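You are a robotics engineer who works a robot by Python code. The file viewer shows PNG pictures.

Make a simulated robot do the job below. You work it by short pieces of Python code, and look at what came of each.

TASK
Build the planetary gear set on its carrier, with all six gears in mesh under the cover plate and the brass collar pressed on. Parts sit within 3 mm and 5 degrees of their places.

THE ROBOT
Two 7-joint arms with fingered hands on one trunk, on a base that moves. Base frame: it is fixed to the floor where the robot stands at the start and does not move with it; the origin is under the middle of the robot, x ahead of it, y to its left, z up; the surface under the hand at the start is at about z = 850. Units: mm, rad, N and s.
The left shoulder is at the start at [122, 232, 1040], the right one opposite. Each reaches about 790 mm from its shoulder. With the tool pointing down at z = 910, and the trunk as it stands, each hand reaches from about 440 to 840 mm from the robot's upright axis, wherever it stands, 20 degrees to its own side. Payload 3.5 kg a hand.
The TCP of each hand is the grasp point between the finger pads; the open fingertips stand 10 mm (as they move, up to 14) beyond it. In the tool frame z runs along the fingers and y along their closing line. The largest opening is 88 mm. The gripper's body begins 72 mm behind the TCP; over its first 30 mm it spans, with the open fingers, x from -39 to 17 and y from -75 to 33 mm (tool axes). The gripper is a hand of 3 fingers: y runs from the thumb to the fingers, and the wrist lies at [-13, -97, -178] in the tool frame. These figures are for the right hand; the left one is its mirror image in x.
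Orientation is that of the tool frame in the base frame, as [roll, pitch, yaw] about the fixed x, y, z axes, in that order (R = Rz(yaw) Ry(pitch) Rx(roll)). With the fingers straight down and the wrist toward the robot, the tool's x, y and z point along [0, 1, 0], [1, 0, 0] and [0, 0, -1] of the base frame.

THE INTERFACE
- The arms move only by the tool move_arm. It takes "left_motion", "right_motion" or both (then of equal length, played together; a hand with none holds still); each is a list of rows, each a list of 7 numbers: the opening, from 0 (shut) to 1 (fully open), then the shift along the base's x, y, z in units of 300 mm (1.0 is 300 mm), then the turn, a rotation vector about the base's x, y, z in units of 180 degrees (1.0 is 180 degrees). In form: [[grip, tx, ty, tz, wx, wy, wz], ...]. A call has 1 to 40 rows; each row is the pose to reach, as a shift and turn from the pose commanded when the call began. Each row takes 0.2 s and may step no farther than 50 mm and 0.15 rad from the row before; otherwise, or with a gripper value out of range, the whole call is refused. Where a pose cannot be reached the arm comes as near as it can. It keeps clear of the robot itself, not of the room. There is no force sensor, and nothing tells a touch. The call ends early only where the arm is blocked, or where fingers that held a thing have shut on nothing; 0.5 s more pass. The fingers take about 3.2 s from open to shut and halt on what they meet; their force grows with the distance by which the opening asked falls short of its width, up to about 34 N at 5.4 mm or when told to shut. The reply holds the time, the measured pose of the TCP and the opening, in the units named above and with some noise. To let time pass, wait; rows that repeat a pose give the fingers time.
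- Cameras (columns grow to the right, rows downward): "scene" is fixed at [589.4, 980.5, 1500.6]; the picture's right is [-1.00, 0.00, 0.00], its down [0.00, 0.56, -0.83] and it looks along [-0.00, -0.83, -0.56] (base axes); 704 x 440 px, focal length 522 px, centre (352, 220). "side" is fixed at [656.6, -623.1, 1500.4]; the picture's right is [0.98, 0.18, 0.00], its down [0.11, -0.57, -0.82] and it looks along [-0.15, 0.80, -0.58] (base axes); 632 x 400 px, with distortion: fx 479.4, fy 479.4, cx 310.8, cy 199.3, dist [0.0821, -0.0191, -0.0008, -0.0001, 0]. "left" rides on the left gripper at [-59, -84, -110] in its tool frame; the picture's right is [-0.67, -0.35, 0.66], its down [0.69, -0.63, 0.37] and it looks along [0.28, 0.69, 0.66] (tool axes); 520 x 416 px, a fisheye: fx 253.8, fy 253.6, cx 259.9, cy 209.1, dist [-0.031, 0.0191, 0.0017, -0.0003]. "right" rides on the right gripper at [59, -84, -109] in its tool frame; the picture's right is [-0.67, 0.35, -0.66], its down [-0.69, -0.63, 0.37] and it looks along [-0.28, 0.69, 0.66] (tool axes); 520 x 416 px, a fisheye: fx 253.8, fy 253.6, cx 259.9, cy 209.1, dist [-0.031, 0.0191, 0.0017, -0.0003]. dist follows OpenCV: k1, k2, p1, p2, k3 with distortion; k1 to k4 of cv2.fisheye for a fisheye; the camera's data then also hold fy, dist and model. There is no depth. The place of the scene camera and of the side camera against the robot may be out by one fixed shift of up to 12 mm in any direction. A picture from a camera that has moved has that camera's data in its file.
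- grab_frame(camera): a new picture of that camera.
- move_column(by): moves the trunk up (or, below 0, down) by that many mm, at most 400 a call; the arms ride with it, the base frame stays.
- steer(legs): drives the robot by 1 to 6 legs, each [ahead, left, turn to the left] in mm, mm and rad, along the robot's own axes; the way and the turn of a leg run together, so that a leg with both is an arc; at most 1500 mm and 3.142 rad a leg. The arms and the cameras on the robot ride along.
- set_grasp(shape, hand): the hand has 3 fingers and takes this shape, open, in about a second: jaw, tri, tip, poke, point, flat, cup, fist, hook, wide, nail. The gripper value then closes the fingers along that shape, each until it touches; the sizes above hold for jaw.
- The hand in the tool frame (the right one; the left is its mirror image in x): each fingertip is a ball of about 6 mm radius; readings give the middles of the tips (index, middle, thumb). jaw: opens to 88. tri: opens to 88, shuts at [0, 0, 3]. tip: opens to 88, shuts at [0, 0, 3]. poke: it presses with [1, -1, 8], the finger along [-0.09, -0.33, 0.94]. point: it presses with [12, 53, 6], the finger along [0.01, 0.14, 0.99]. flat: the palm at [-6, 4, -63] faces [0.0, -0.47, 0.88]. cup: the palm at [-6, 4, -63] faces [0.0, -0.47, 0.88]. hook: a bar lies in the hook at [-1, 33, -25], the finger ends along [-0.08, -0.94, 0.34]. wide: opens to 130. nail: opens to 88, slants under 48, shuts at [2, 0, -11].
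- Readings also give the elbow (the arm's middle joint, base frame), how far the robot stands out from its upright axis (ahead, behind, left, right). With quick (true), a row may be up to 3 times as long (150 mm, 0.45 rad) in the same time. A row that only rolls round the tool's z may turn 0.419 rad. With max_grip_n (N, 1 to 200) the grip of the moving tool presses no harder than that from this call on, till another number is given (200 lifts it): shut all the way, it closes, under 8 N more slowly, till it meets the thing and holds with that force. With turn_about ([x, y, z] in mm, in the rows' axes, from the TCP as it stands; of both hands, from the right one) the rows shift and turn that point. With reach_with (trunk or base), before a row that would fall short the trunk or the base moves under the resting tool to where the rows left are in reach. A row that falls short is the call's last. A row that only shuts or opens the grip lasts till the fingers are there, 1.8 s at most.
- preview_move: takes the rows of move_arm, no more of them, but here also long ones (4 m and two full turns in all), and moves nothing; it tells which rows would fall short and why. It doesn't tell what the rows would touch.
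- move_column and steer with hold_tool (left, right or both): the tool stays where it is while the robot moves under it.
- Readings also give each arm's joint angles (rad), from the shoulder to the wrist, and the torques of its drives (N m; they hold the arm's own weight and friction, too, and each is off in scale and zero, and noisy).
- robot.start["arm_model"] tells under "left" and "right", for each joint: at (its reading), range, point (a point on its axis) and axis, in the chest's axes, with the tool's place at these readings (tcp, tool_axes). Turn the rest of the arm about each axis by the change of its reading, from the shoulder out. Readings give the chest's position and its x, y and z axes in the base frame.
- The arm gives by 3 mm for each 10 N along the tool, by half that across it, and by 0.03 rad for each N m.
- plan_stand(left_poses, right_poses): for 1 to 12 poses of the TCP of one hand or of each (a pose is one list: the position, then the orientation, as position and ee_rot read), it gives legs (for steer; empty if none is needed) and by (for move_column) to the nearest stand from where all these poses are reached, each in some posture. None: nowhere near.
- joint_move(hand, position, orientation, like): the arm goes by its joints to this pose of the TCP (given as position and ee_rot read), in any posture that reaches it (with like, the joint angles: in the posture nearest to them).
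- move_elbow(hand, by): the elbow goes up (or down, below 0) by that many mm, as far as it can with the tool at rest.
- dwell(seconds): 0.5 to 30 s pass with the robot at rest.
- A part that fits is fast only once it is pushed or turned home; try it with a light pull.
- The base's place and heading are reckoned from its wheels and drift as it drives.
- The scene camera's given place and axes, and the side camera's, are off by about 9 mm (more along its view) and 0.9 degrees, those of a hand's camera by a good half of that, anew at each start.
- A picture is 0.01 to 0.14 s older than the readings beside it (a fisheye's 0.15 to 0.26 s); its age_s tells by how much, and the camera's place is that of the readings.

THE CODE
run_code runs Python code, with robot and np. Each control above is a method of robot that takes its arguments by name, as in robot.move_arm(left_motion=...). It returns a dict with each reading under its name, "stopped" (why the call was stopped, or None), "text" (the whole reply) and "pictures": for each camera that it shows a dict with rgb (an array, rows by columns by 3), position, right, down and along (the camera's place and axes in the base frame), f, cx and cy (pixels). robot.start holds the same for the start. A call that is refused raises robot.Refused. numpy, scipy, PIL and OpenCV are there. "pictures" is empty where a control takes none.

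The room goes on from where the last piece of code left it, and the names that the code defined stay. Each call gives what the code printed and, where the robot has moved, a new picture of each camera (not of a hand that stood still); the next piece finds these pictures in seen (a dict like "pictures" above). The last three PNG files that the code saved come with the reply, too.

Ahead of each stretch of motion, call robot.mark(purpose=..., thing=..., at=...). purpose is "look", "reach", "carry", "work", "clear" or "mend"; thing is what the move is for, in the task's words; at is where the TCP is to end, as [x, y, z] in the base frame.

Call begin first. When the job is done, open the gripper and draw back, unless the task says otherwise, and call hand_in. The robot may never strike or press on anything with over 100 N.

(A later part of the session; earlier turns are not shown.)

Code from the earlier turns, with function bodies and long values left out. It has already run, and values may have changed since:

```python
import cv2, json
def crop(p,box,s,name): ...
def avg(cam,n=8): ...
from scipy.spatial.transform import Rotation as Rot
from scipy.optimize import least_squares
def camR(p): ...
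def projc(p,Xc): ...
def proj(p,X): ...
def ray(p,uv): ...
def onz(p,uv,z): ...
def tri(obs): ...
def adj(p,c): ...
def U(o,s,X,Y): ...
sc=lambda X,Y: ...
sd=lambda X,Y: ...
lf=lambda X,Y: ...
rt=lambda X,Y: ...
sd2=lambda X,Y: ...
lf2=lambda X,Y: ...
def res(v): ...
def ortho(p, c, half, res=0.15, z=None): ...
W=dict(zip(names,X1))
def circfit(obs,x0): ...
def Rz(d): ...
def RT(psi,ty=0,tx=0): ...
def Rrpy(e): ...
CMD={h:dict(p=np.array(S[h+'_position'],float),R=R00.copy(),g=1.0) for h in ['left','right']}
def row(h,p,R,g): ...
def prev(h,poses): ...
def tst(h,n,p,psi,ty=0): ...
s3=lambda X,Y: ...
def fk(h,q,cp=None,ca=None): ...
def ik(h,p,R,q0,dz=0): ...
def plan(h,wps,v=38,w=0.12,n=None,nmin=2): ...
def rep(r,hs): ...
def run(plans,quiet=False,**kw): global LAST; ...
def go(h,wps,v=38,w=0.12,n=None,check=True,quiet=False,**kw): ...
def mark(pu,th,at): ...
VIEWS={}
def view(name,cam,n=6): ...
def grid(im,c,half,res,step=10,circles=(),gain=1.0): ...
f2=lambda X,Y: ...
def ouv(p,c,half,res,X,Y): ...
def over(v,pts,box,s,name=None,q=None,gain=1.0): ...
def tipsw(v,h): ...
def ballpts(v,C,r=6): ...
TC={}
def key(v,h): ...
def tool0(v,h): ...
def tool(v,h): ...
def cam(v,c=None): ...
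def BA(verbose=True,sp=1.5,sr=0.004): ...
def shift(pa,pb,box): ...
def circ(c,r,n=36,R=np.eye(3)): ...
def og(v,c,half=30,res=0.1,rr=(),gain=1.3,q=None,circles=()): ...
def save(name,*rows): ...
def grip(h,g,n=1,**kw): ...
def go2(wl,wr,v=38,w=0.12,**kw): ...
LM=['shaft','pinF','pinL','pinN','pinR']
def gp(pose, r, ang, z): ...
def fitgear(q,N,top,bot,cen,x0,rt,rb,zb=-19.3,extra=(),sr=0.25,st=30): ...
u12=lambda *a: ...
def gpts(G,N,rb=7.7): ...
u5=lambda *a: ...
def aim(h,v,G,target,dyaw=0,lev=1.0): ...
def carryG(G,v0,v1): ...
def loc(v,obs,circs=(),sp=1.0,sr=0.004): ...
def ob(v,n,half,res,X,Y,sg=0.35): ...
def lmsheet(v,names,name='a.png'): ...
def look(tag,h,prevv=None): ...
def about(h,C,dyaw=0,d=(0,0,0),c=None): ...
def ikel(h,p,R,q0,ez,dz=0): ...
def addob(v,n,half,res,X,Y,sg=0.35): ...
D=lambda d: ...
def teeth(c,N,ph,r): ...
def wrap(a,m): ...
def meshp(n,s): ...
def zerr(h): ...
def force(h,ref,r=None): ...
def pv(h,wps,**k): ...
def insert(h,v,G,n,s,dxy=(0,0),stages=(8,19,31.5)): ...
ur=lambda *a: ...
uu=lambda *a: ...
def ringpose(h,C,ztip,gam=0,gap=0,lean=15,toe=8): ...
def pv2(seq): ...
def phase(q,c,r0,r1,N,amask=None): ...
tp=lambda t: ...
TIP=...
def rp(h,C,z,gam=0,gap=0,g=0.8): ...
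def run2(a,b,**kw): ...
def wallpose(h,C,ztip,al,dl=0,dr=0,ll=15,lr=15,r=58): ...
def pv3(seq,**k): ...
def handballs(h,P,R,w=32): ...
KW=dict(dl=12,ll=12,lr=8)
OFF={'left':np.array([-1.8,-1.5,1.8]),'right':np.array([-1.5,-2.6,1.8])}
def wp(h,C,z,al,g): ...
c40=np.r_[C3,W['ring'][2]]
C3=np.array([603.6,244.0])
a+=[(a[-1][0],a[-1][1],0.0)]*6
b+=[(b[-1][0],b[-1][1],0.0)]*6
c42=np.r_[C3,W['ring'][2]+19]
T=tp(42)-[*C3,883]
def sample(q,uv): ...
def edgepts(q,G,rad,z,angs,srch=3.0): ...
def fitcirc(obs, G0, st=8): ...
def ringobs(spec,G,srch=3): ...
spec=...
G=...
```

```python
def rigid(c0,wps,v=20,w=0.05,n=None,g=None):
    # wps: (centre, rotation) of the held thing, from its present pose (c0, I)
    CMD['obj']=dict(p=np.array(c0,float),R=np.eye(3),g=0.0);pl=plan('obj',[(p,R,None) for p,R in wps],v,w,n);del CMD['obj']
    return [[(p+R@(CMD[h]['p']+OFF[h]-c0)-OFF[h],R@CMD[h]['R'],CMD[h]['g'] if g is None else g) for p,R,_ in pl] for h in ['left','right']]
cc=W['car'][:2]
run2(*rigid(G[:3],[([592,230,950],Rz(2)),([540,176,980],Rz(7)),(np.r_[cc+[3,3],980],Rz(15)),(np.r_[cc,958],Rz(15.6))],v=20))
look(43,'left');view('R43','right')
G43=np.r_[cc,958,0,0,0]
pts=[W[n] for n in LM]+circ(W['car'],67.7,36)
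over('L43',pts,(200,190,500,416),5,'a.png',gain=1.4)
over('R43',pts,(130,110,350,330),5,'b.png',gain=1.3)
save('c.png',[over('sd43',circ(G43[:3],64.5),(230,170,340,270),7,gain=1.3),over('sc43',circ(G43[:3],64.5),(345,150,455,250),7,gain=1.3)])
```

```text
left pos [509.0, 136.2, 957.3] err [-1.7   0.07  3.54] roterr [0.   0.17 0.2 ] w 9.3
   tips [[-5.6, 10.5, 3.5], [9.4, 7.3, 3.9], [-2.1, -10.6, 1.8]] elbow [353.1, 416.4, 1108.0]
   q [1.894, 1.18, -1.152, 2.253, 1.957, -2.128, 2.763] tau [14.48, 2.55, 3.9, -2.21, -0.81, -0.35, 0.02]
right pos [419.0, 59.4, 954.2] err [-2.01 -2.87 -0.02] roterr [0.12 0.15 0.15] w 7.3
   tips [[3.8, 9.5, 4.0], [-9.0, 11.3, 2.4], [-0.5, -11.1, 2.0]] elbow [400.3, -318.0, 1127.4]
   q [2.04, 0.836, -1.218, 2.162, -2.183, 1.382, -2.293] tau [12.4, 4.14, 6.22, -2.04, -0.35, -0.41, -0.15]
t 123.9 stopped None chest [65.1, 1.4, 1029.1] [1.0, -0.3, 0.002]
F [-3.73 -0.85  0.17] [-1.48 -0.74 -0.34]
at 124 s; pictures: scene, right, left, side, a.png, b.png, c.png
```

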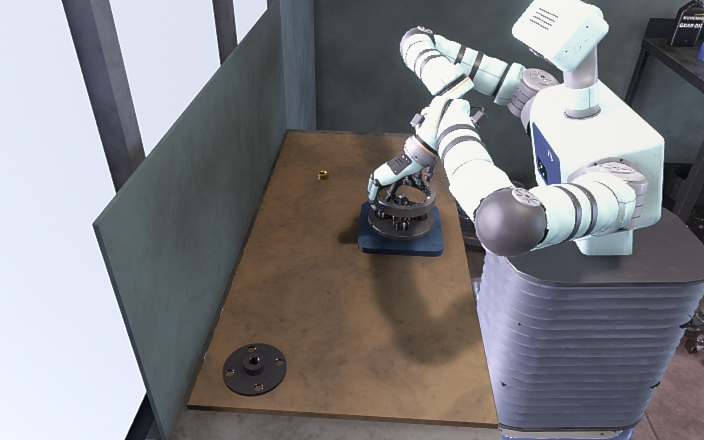

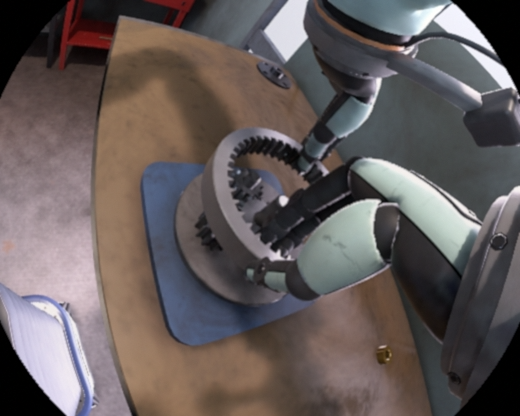

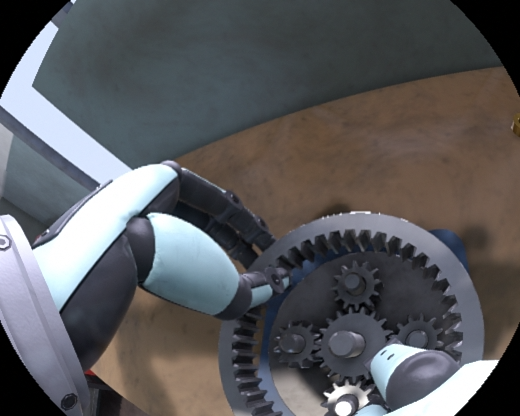

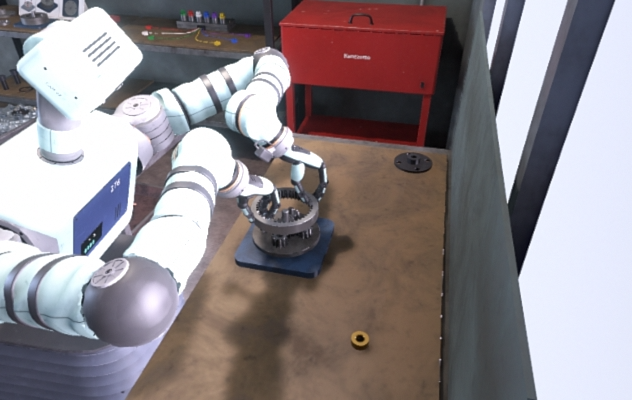

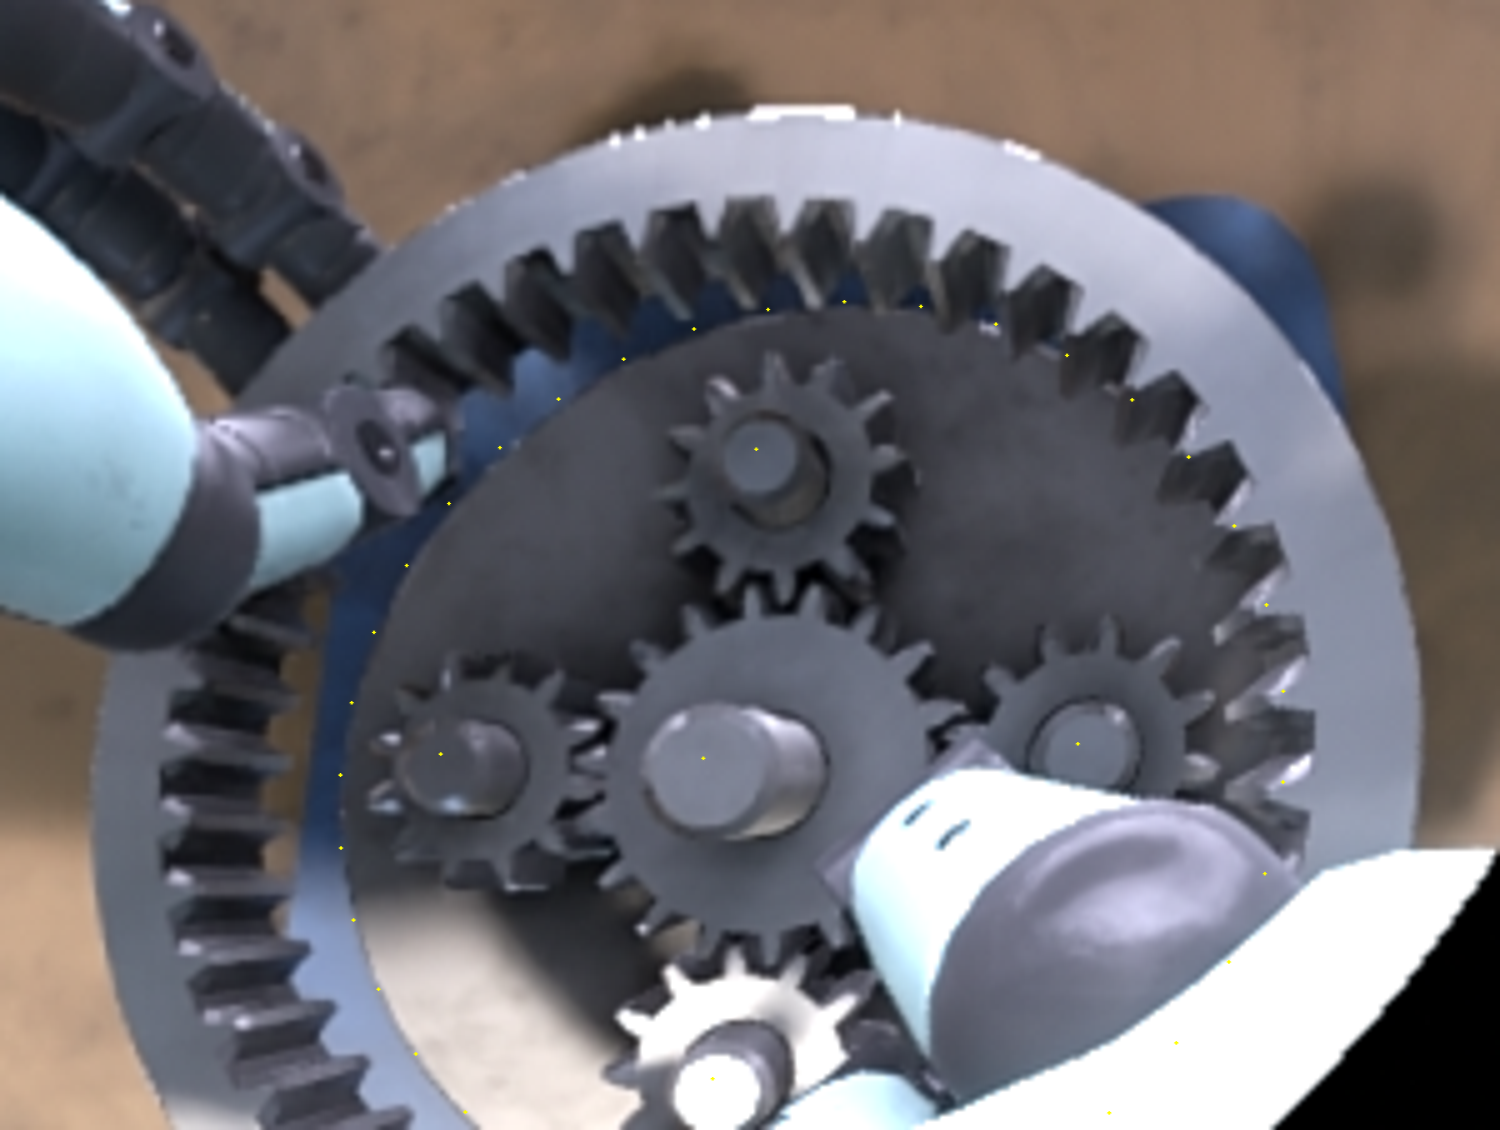

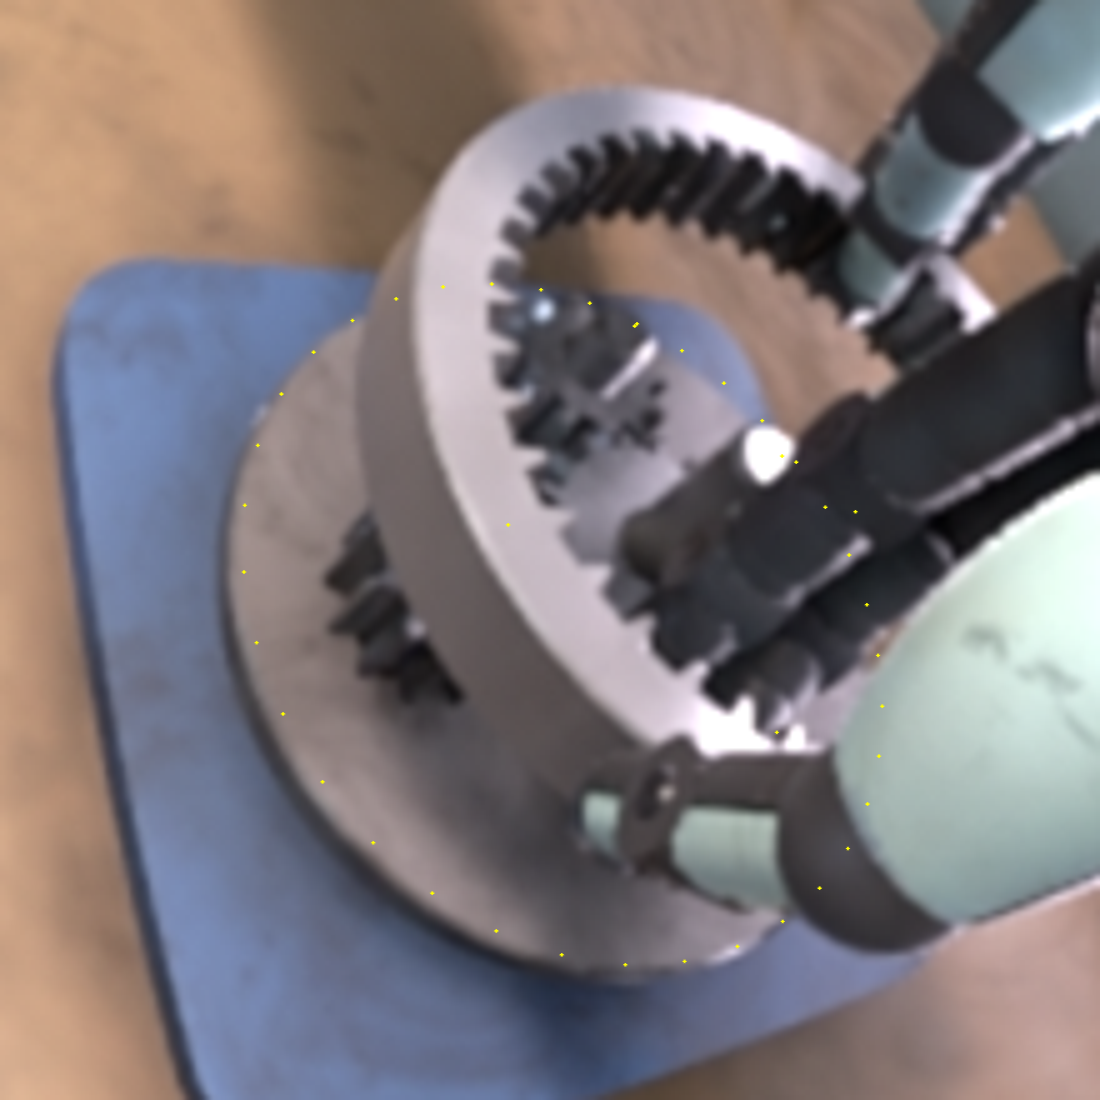

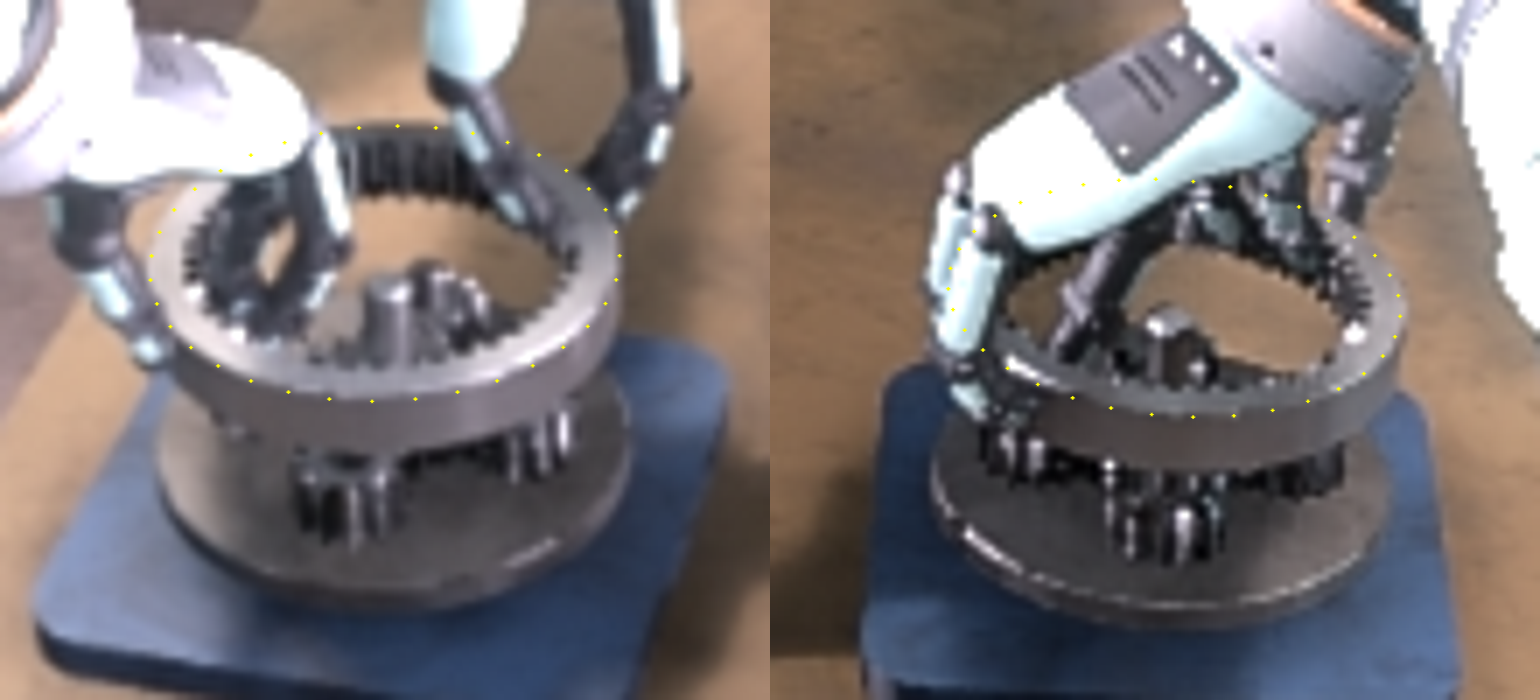

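```python
u5=lambda *a:U((200,190),5,*a)
def rimobs(v,angs,srch=3):
    return [(W['car'],67.65,uv,0.7) for uv in edgepts(cam(v),np.r_[W['car'],0,0,0],67.65,0,angs,srch)]
loc('L43',[(W[n],u5(*u),.35) for n,u in zip(LM,[(704,768),(759,457),(441,765),(717,1092),(1084,752)])],sp=1.5)
uR=lambda *a:U((130,110),5,*a)
loc('R43',[(W['pinL'],uR(632,330),.7)],[(W['car'],67.65,uR(*u),0.5) for u in [(232,560),(250,440),(310,343),(275,730),(400,880),(560,965),(720,958),(700,372)]],sp=1.5)
def fitring(t,G):
    L,R_='L%d'%t,'R%d'%t
    spec=[(L,64.4,0,list(range(-96,22,4))+list(range(84,126,4)),.3),(R_,64.5,-19.6,range(150,186,4),.7),(R_,64.4,0,range(70,125,5),.9),('sc%d'%t,64.4,0,range(160,200,6),1),('sd%d'%t,64.4,0,list(range(-10,25,6))+list(range(85,115,6)),1)]
    for s_ in (3.5,1.6): G=fitcirc(ringobs(spec,G,s_),G)
    ph=[phase(cam(L),G[:3],53.3,54.6,42,(m,18)) for m in (-70,-40,-10,15,100)];print('phase',ph)
    return G
G=fitring(43,G43);print(G[:2]-cc)
T=tp(43)-G[:3];print(np.c_[np.linalg.norm(T[:,:2],axis=1),np.degrees(np.arctan2(T[:,1],T[:,0])),T[:,2]])
save('a.png',[og('L43',G[:3],72,.18,rr=(64.4,),circles=teeth(G,42,2.2,53),gain=1.6),og('L43',G[:3]-[0,0,19.7],72,.18,circles=teeth(G,42,2.2,51),gain=1.6)])
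```

```text
loc L43 [ 1.29  0.31 -0.87  0.13 -0.13 -0.2 ] cost 2.8 sd [0.16 0.18 0.43]
loc R43 [ 2.13  0.63 -0.33 -0.02 -0.16  0.04] cost 4.3 sd [0.38 0.39 0.66]
circ [464.47  95.84 960.    -0.54  -0.63] n 77 med 0.38 sd [0.23 0.33 0.29 0.62 0.35]
circ [464.45  95.9  960.04  -0.66  -0.57] n 76 med 0.35 sd [0.23 0.33 0.29 0.62 0.34]
phase [np.float64(3.48), np.float64(3.19), np.float64(3.12), np.float64(2.69), np.float64(2.15)]
[-0.2  -0.37]
[[  70.58   34.71   -5.87]
 [  70.54   46.87   -9.35]
 [  50.36   41.55   -4.94]
 [  47.05 -145.88   -9.58]
 [  45.54 -129.82   -9.79]
 [  67.34 -140.     -8.23]]
at 124 s; pictures: a.png
```

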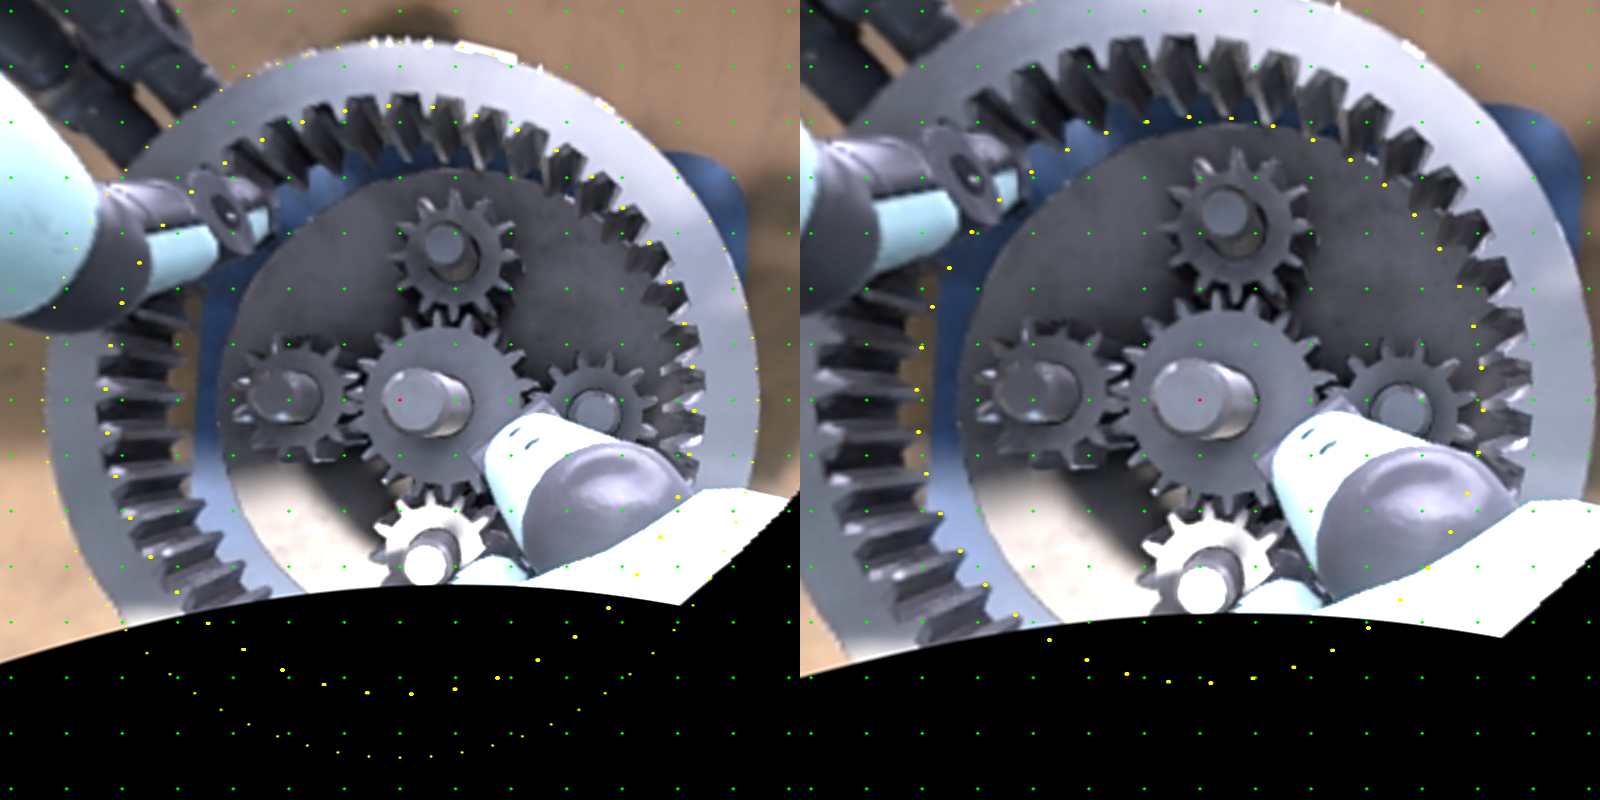

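```python
Dr=Rz(-0.4)@Rot.from_rotvec(-np.radians([G[3],G[4],0])).as_matrix()
run2(*rigid(G[:3],[(np.r_[cc,938.7],Dr)],v=6))
look(44,'left','L43');view('R44','right');TC[key('R44','right')]=TC[key('R43','right')].copy()
over('L44',pts,(200,190,500,416),5,'a.png',gain=1.6)
save('c.png',[over('sd44',[],(230,170,340,270),7,gain=1.3),over('sc44',[],(345,150,455,250),7,gain=1.3)])
```

```text
left pos [510.7, 133.9, 933.9] err [-0.43 -2.34  1.48] roterr [-0.32 -0.43  0.29] w 9.3
   tips [[-5.6, 10.5, 3.5], [9.4, 7.3, 3.9], [-2.1, -10.6, 1.8]] elbow [358.4, 411.0, 1091.4]
   q [1.829, 1.152, -1.15, 2.265, 1.895, -2.135, 2.779] tau [13.66, 3.01, 4.07, -2.58, -1.05, -0.45, -0.01]
right pos [419.0, 60.0, 934.2] err [-1.92 -3.    1.28] roterr [-0.14  0.36  0.21] w 6.9
   tips [[3.8, 9.5, 4.0], [-9.0, 11.3, 2.4], [-0.5, -11.1, 2.0]] elbow [401.7, -316.6, 1110.9]
   q [1.997, 0.827, -1.243, 2.182, -2.232, 1.356, -2.255] tau [12.76, 4.17, 6.19, -1.72, -0.26, -0.39, -0.12]
t 125.6 stopped None chest [65.1, 1.3, 1029.0] [1.0, -0.3, 0.002]
F [-5.02 -1.13  0.52] [-0.92 -0.73 -0.29]
at 126 s; pictures: scene, right, left, side, a.png, c.png
```

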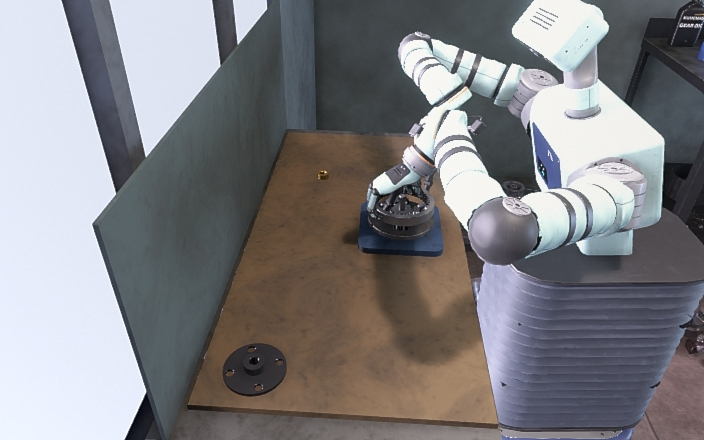

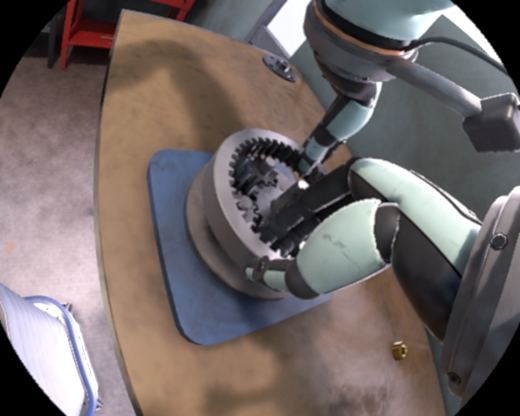

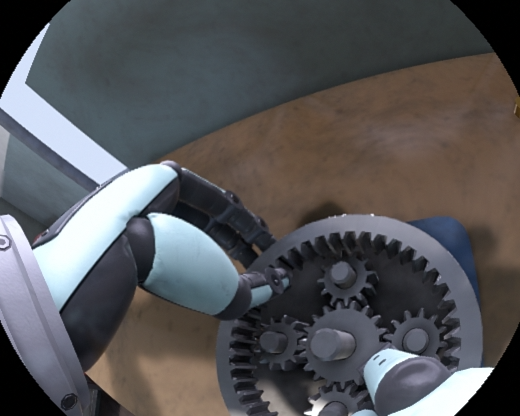

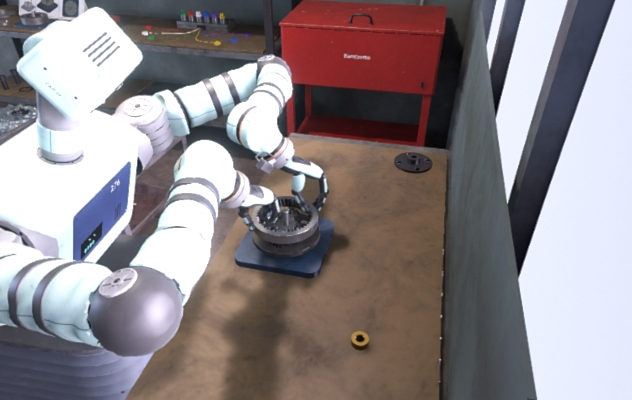

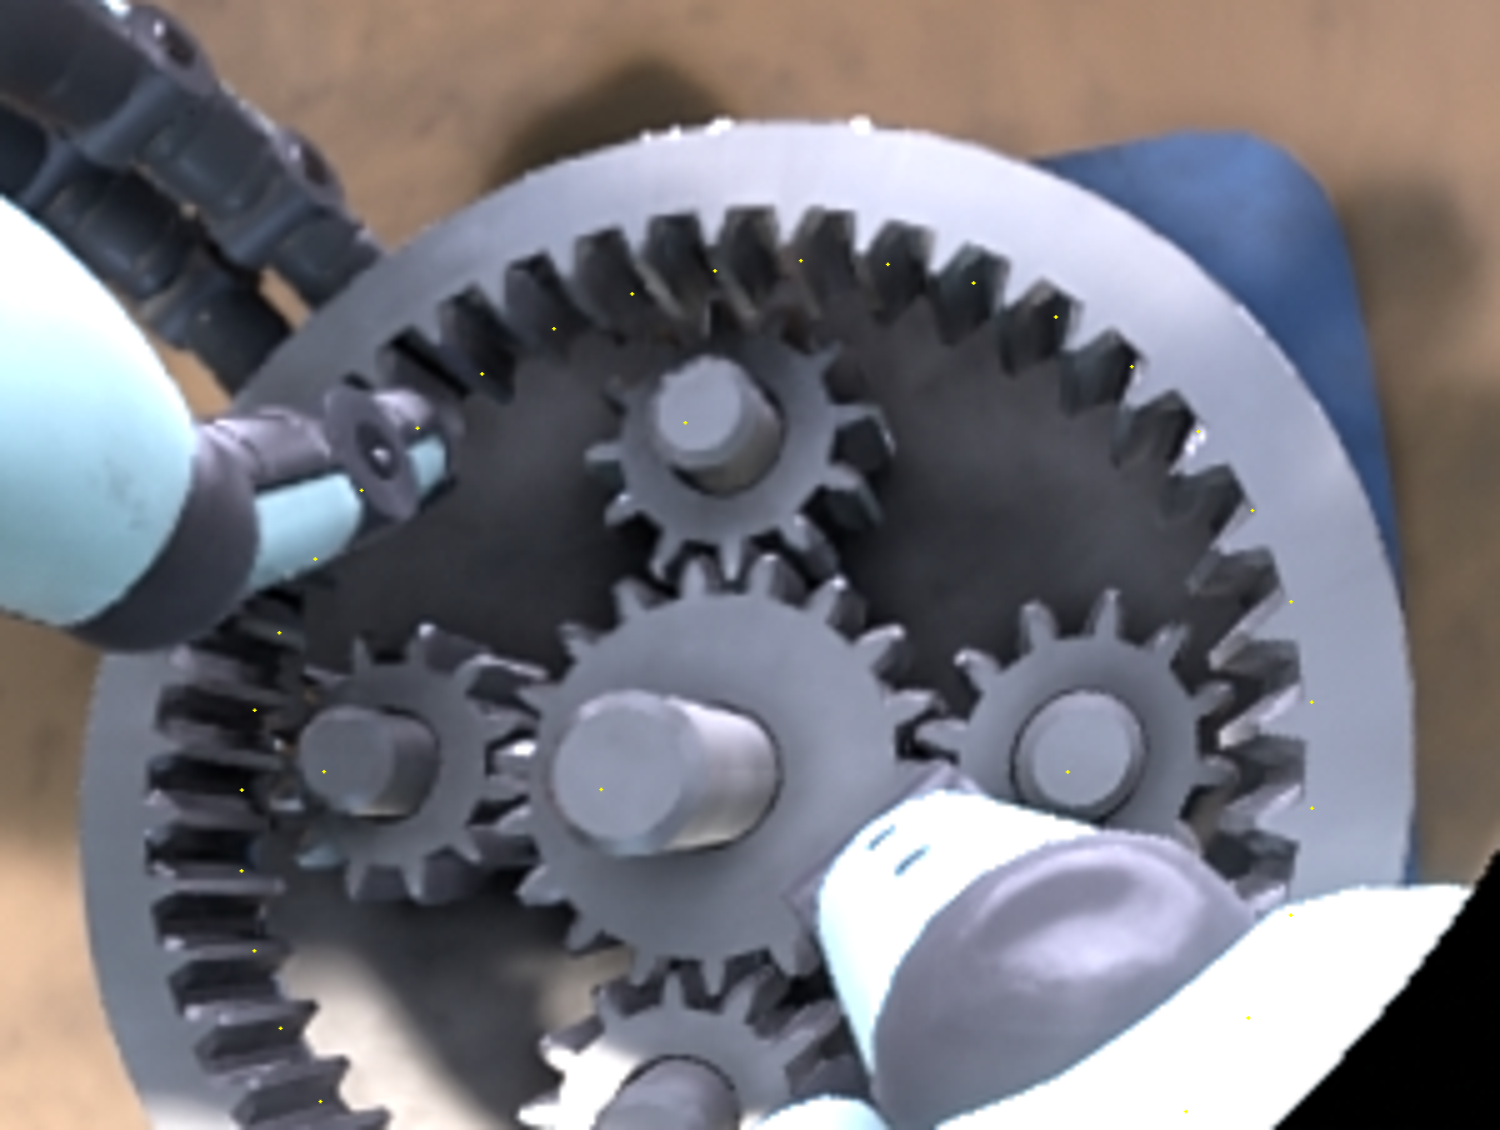

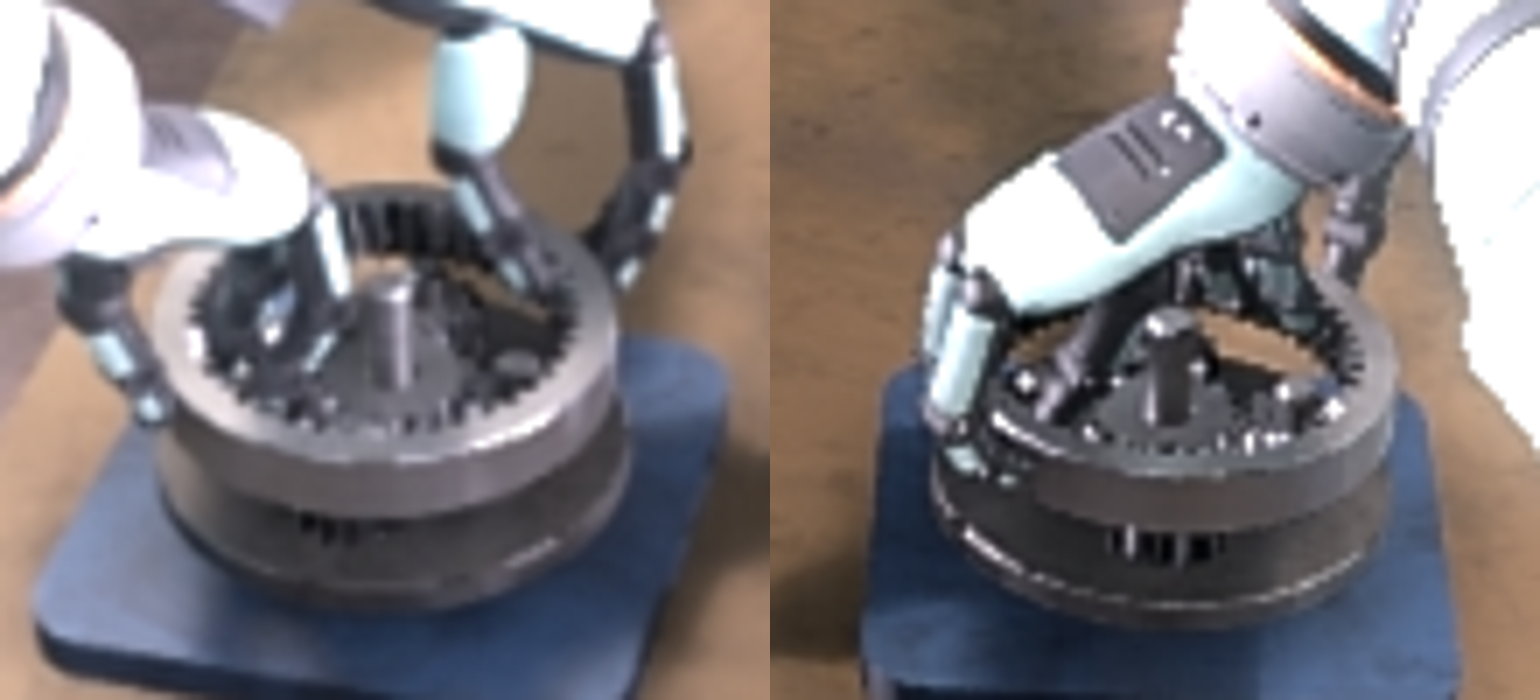

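```python
loc('L44',[(W[n],u5(*u),.35) for n,u in zip(['shaft','pinF','pinL','pinR'],[(617,775),(698,407),(337,760),(1083,754)])],sp=1.5)
del TC[key('R44','right')]
loc('R44',[],rimobs('R44',range(150,215,5),4),sp=1.5)
G=fitring(44,np.r_[cc,938.5,0,0,0]);print(G[:2]-cc)
refR=dict(VIEWS['L44']['read'])
if np.linalg.norm(G[:2]-cc)<2:
    run2(*rigid(G[:3],[(np.r_[cc,937],np.eye(3)),(np.r_[cc,930.5],np.eye(3))],v=2.5))
    look(45,'left','L44');view('R45','right');TC[key('R45','right')]=TC[key('R44','right')].copy()
    over('L45',pts,(200,190,500,416),5,'a.png',gain=1.6)
    save('c.png',[over('sd45',[],(230,170,340,270),7,gain=1.3),over('sc45',[],(345,150,455,250),7,gain=1.3)])
```

```text
loc L44 [-0.06  1.75 -1.13  0.16  0.08 -0.16] cost 2.4 sd [0.13 0.15 0.37]
loc R44 [ 0.56  0.42  0.66  0.03  0.   -0.  ] cost 1.2 sd [0.62 0.72 1.3 ]
circ [464.48  94.   936.59   2.04   0.25] n 76 med 0.6 sd [0.32 0.47 0.35 0.9  0.46]
circ [464.57  93.79 936.37   2.43   0.2 ] n 66 med 0.39 sd [0.32 0.45 0.37 0.83 0.47]
phase [np.float64(2.4), np.float64(2.91), np.float64(3.26), np.float64(2.95), np.float64(0.74)]
[-0.08 -2.47]
at 126 s; pictures: none, as the robot has not moved
```

```python
def ringpts(G): return list(gp(G,64.5,np.arange(0,360,8),0))+list(gp(G,64.5,np.arange(0,360,8),-20))
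save('c.png',[over('sd44',ringpts(G)+circ(W['car'],67.65),(245,190,325,262),10,gain=1.3),over('sc44',ringpts(G)+circ(W['car'],67.65),(362,170,442,242),10,gain=1.5)])
over('R44',ringpts(G)+circ(W['car'],67.65),(170,115,330,310),5,'b.png',gain=1.3)
save('a.png',[og('L44',W['sunS'],62,.11,circles=teeth(W['sunS'],42,2.2,51),gain=2.2)])
```

```text
at 126 s; pictures: c.png, b.png, a.png
```

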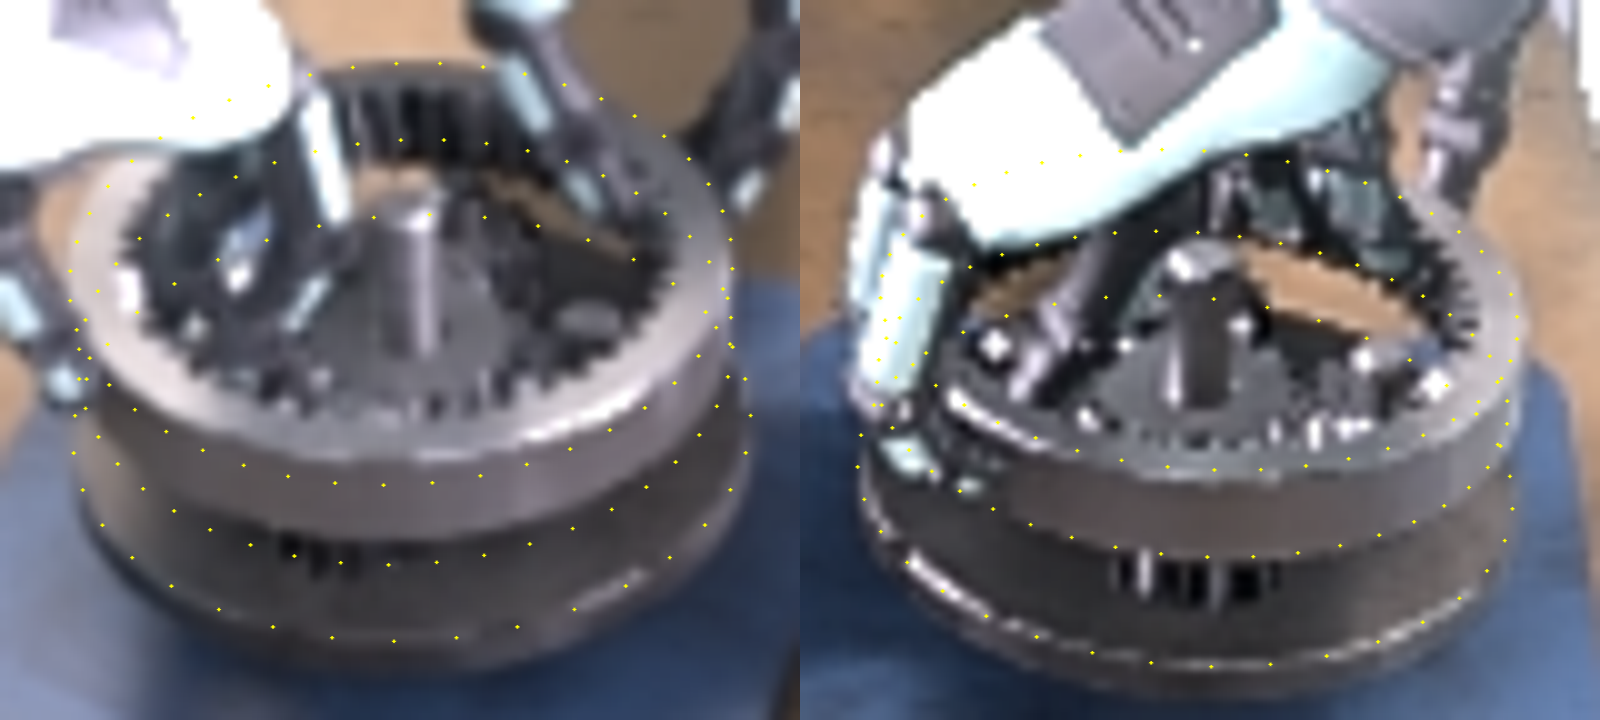

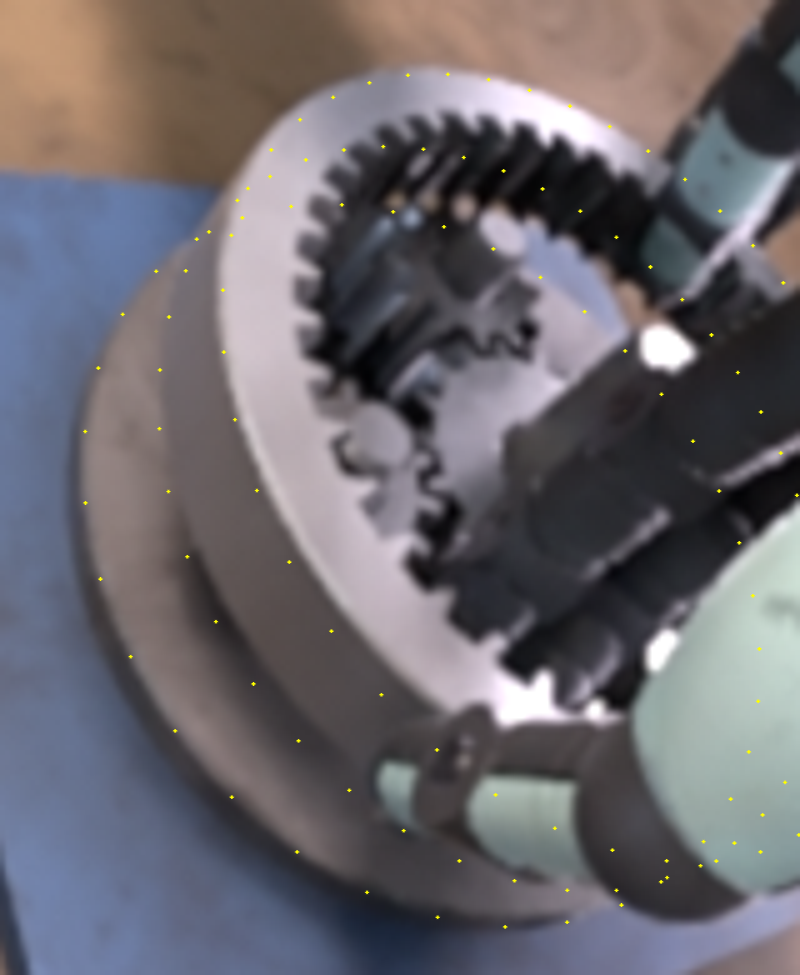

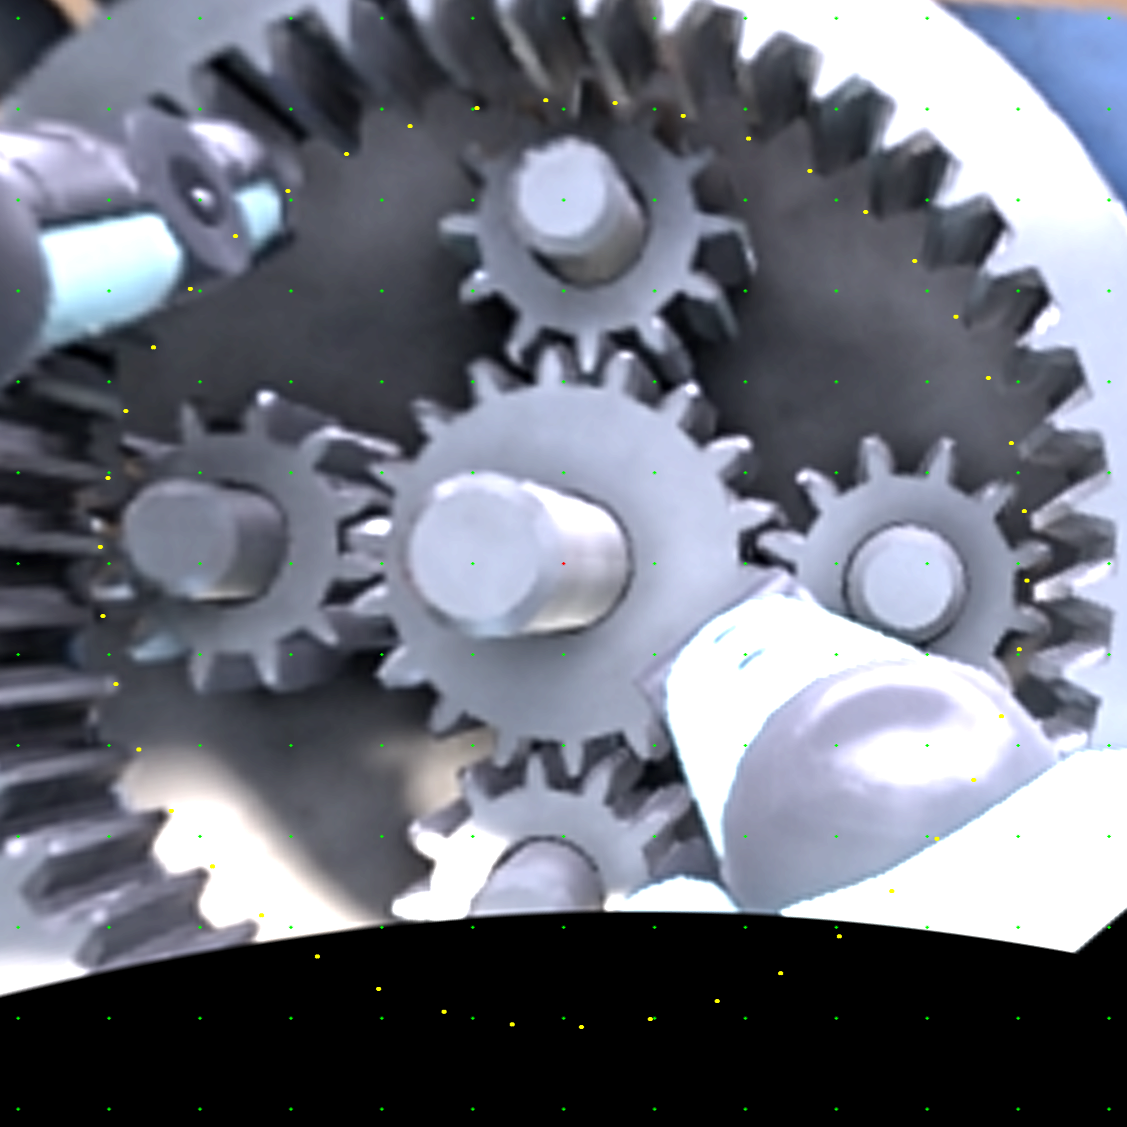

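```python
def fitring(t,G,srch=(4,2)):
    L,R_='L%d'%t,'R%d'%t
    spec=[(L,64.4,0,list(range(-96,22,4))+list(range(84,126,4)),.7),(R_,64.5,-19.6,range(150,186,4),.9),(R_,64.4,0,range(70,125,5),1.2),('sc%d'%t,64.4,0,range(160,200,6),1),('sd%d'%t,64.4,0,list(range(-10,25,6))+list(range(85,115,6)),1),('sd%d'%t,64.5,-19.7,range(-115,-45,5),1),('sc%d'%t,64.5,-19.7,range(80,130,5),1)]
    for s_ in srch: G=fitcirc(ringobs(spec,G,s_),G)
    return G
G=fitring(44,np.r_[cc+[0,-1],938,0,0,0]);print(G[:2]-cc)
if np.linalg.norm(G[:2]-cc)<2.2:
    run2(*rigid(G[:3],[(np.r_[cc,937],np.eye(3)),(np.r_[cc,930.5],np.eye(3))],v=2.2))
    look(45,'left','L44');view('R45','right');TC[key('R45','right')]=TC[key('R44','right')].copy()
    over('L45',pts,(200,190,500,416),5,'a.png',gain=1.6)
    g=np.r_[cc,930.5,0,0,0]
    save('c.png',[over('sd45',ringpts(g),(245,190,325,262),10,gain=1.3),over('sc45',ringpts(g),(362,170,442,242),10,gain=1.5)])
```

```text
circ [463.87  95.25 938.33  -0.41   0.69] n 101 med 0.42 sd [0.26 0.17 0.19 0.22 0.43]
circ [463.9   95.35 938.46  -0.54   0.87] n 99 med 0.4 sd [0.25 0.17 0.18 0.21 0.41]
[-0.75 -0.91]
left pos [510.7, 134.9, 925.9] err [-1.18 -2.25  1.44] roterr [-0.26  0.19  0.08] w 9.3
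   tips [[-5.6, 10.5, 3.5], [9.4, 7.3, 3.9], [-0.9, -12.0, 2.0]] elbow [358.6, 415.3, 1087.5]
   q [1.805, 1.15, -1.15, 2.262, 1.873, -2.119, 2.759] tau [14.08, 2.77, 3.95, -2.42, -1.14, -0.57, 0.03]
right pos [420.6, 61.4, 927.3] err [-1.08 -2.51  2.34] roterr [-0.18  0.4   0.27] w 6.9
   tips [[3.8, 9.5, 4.0], [-9.0, 11.3, 2.4], [-0.5, -11.1, 2.0]] elbow [405.3, -317.8, 1106.9]
   q [1.984, 0.822, -1.255, 2.18, -2.251, 1.347, -2.248] tau [12.78, 3.79, 5.96, -1.68, -0.22, -0.18, -0.1]
t 126.9 stopped None chest [65.0, 1.3, 1029.0] [1.0, -0.3, 0.002]
F [-0.48 -0.22 -0.07] [0.12 0.78 0.41]
at 127 s; pictures: scene, right, left, side, a.png, c.png
```

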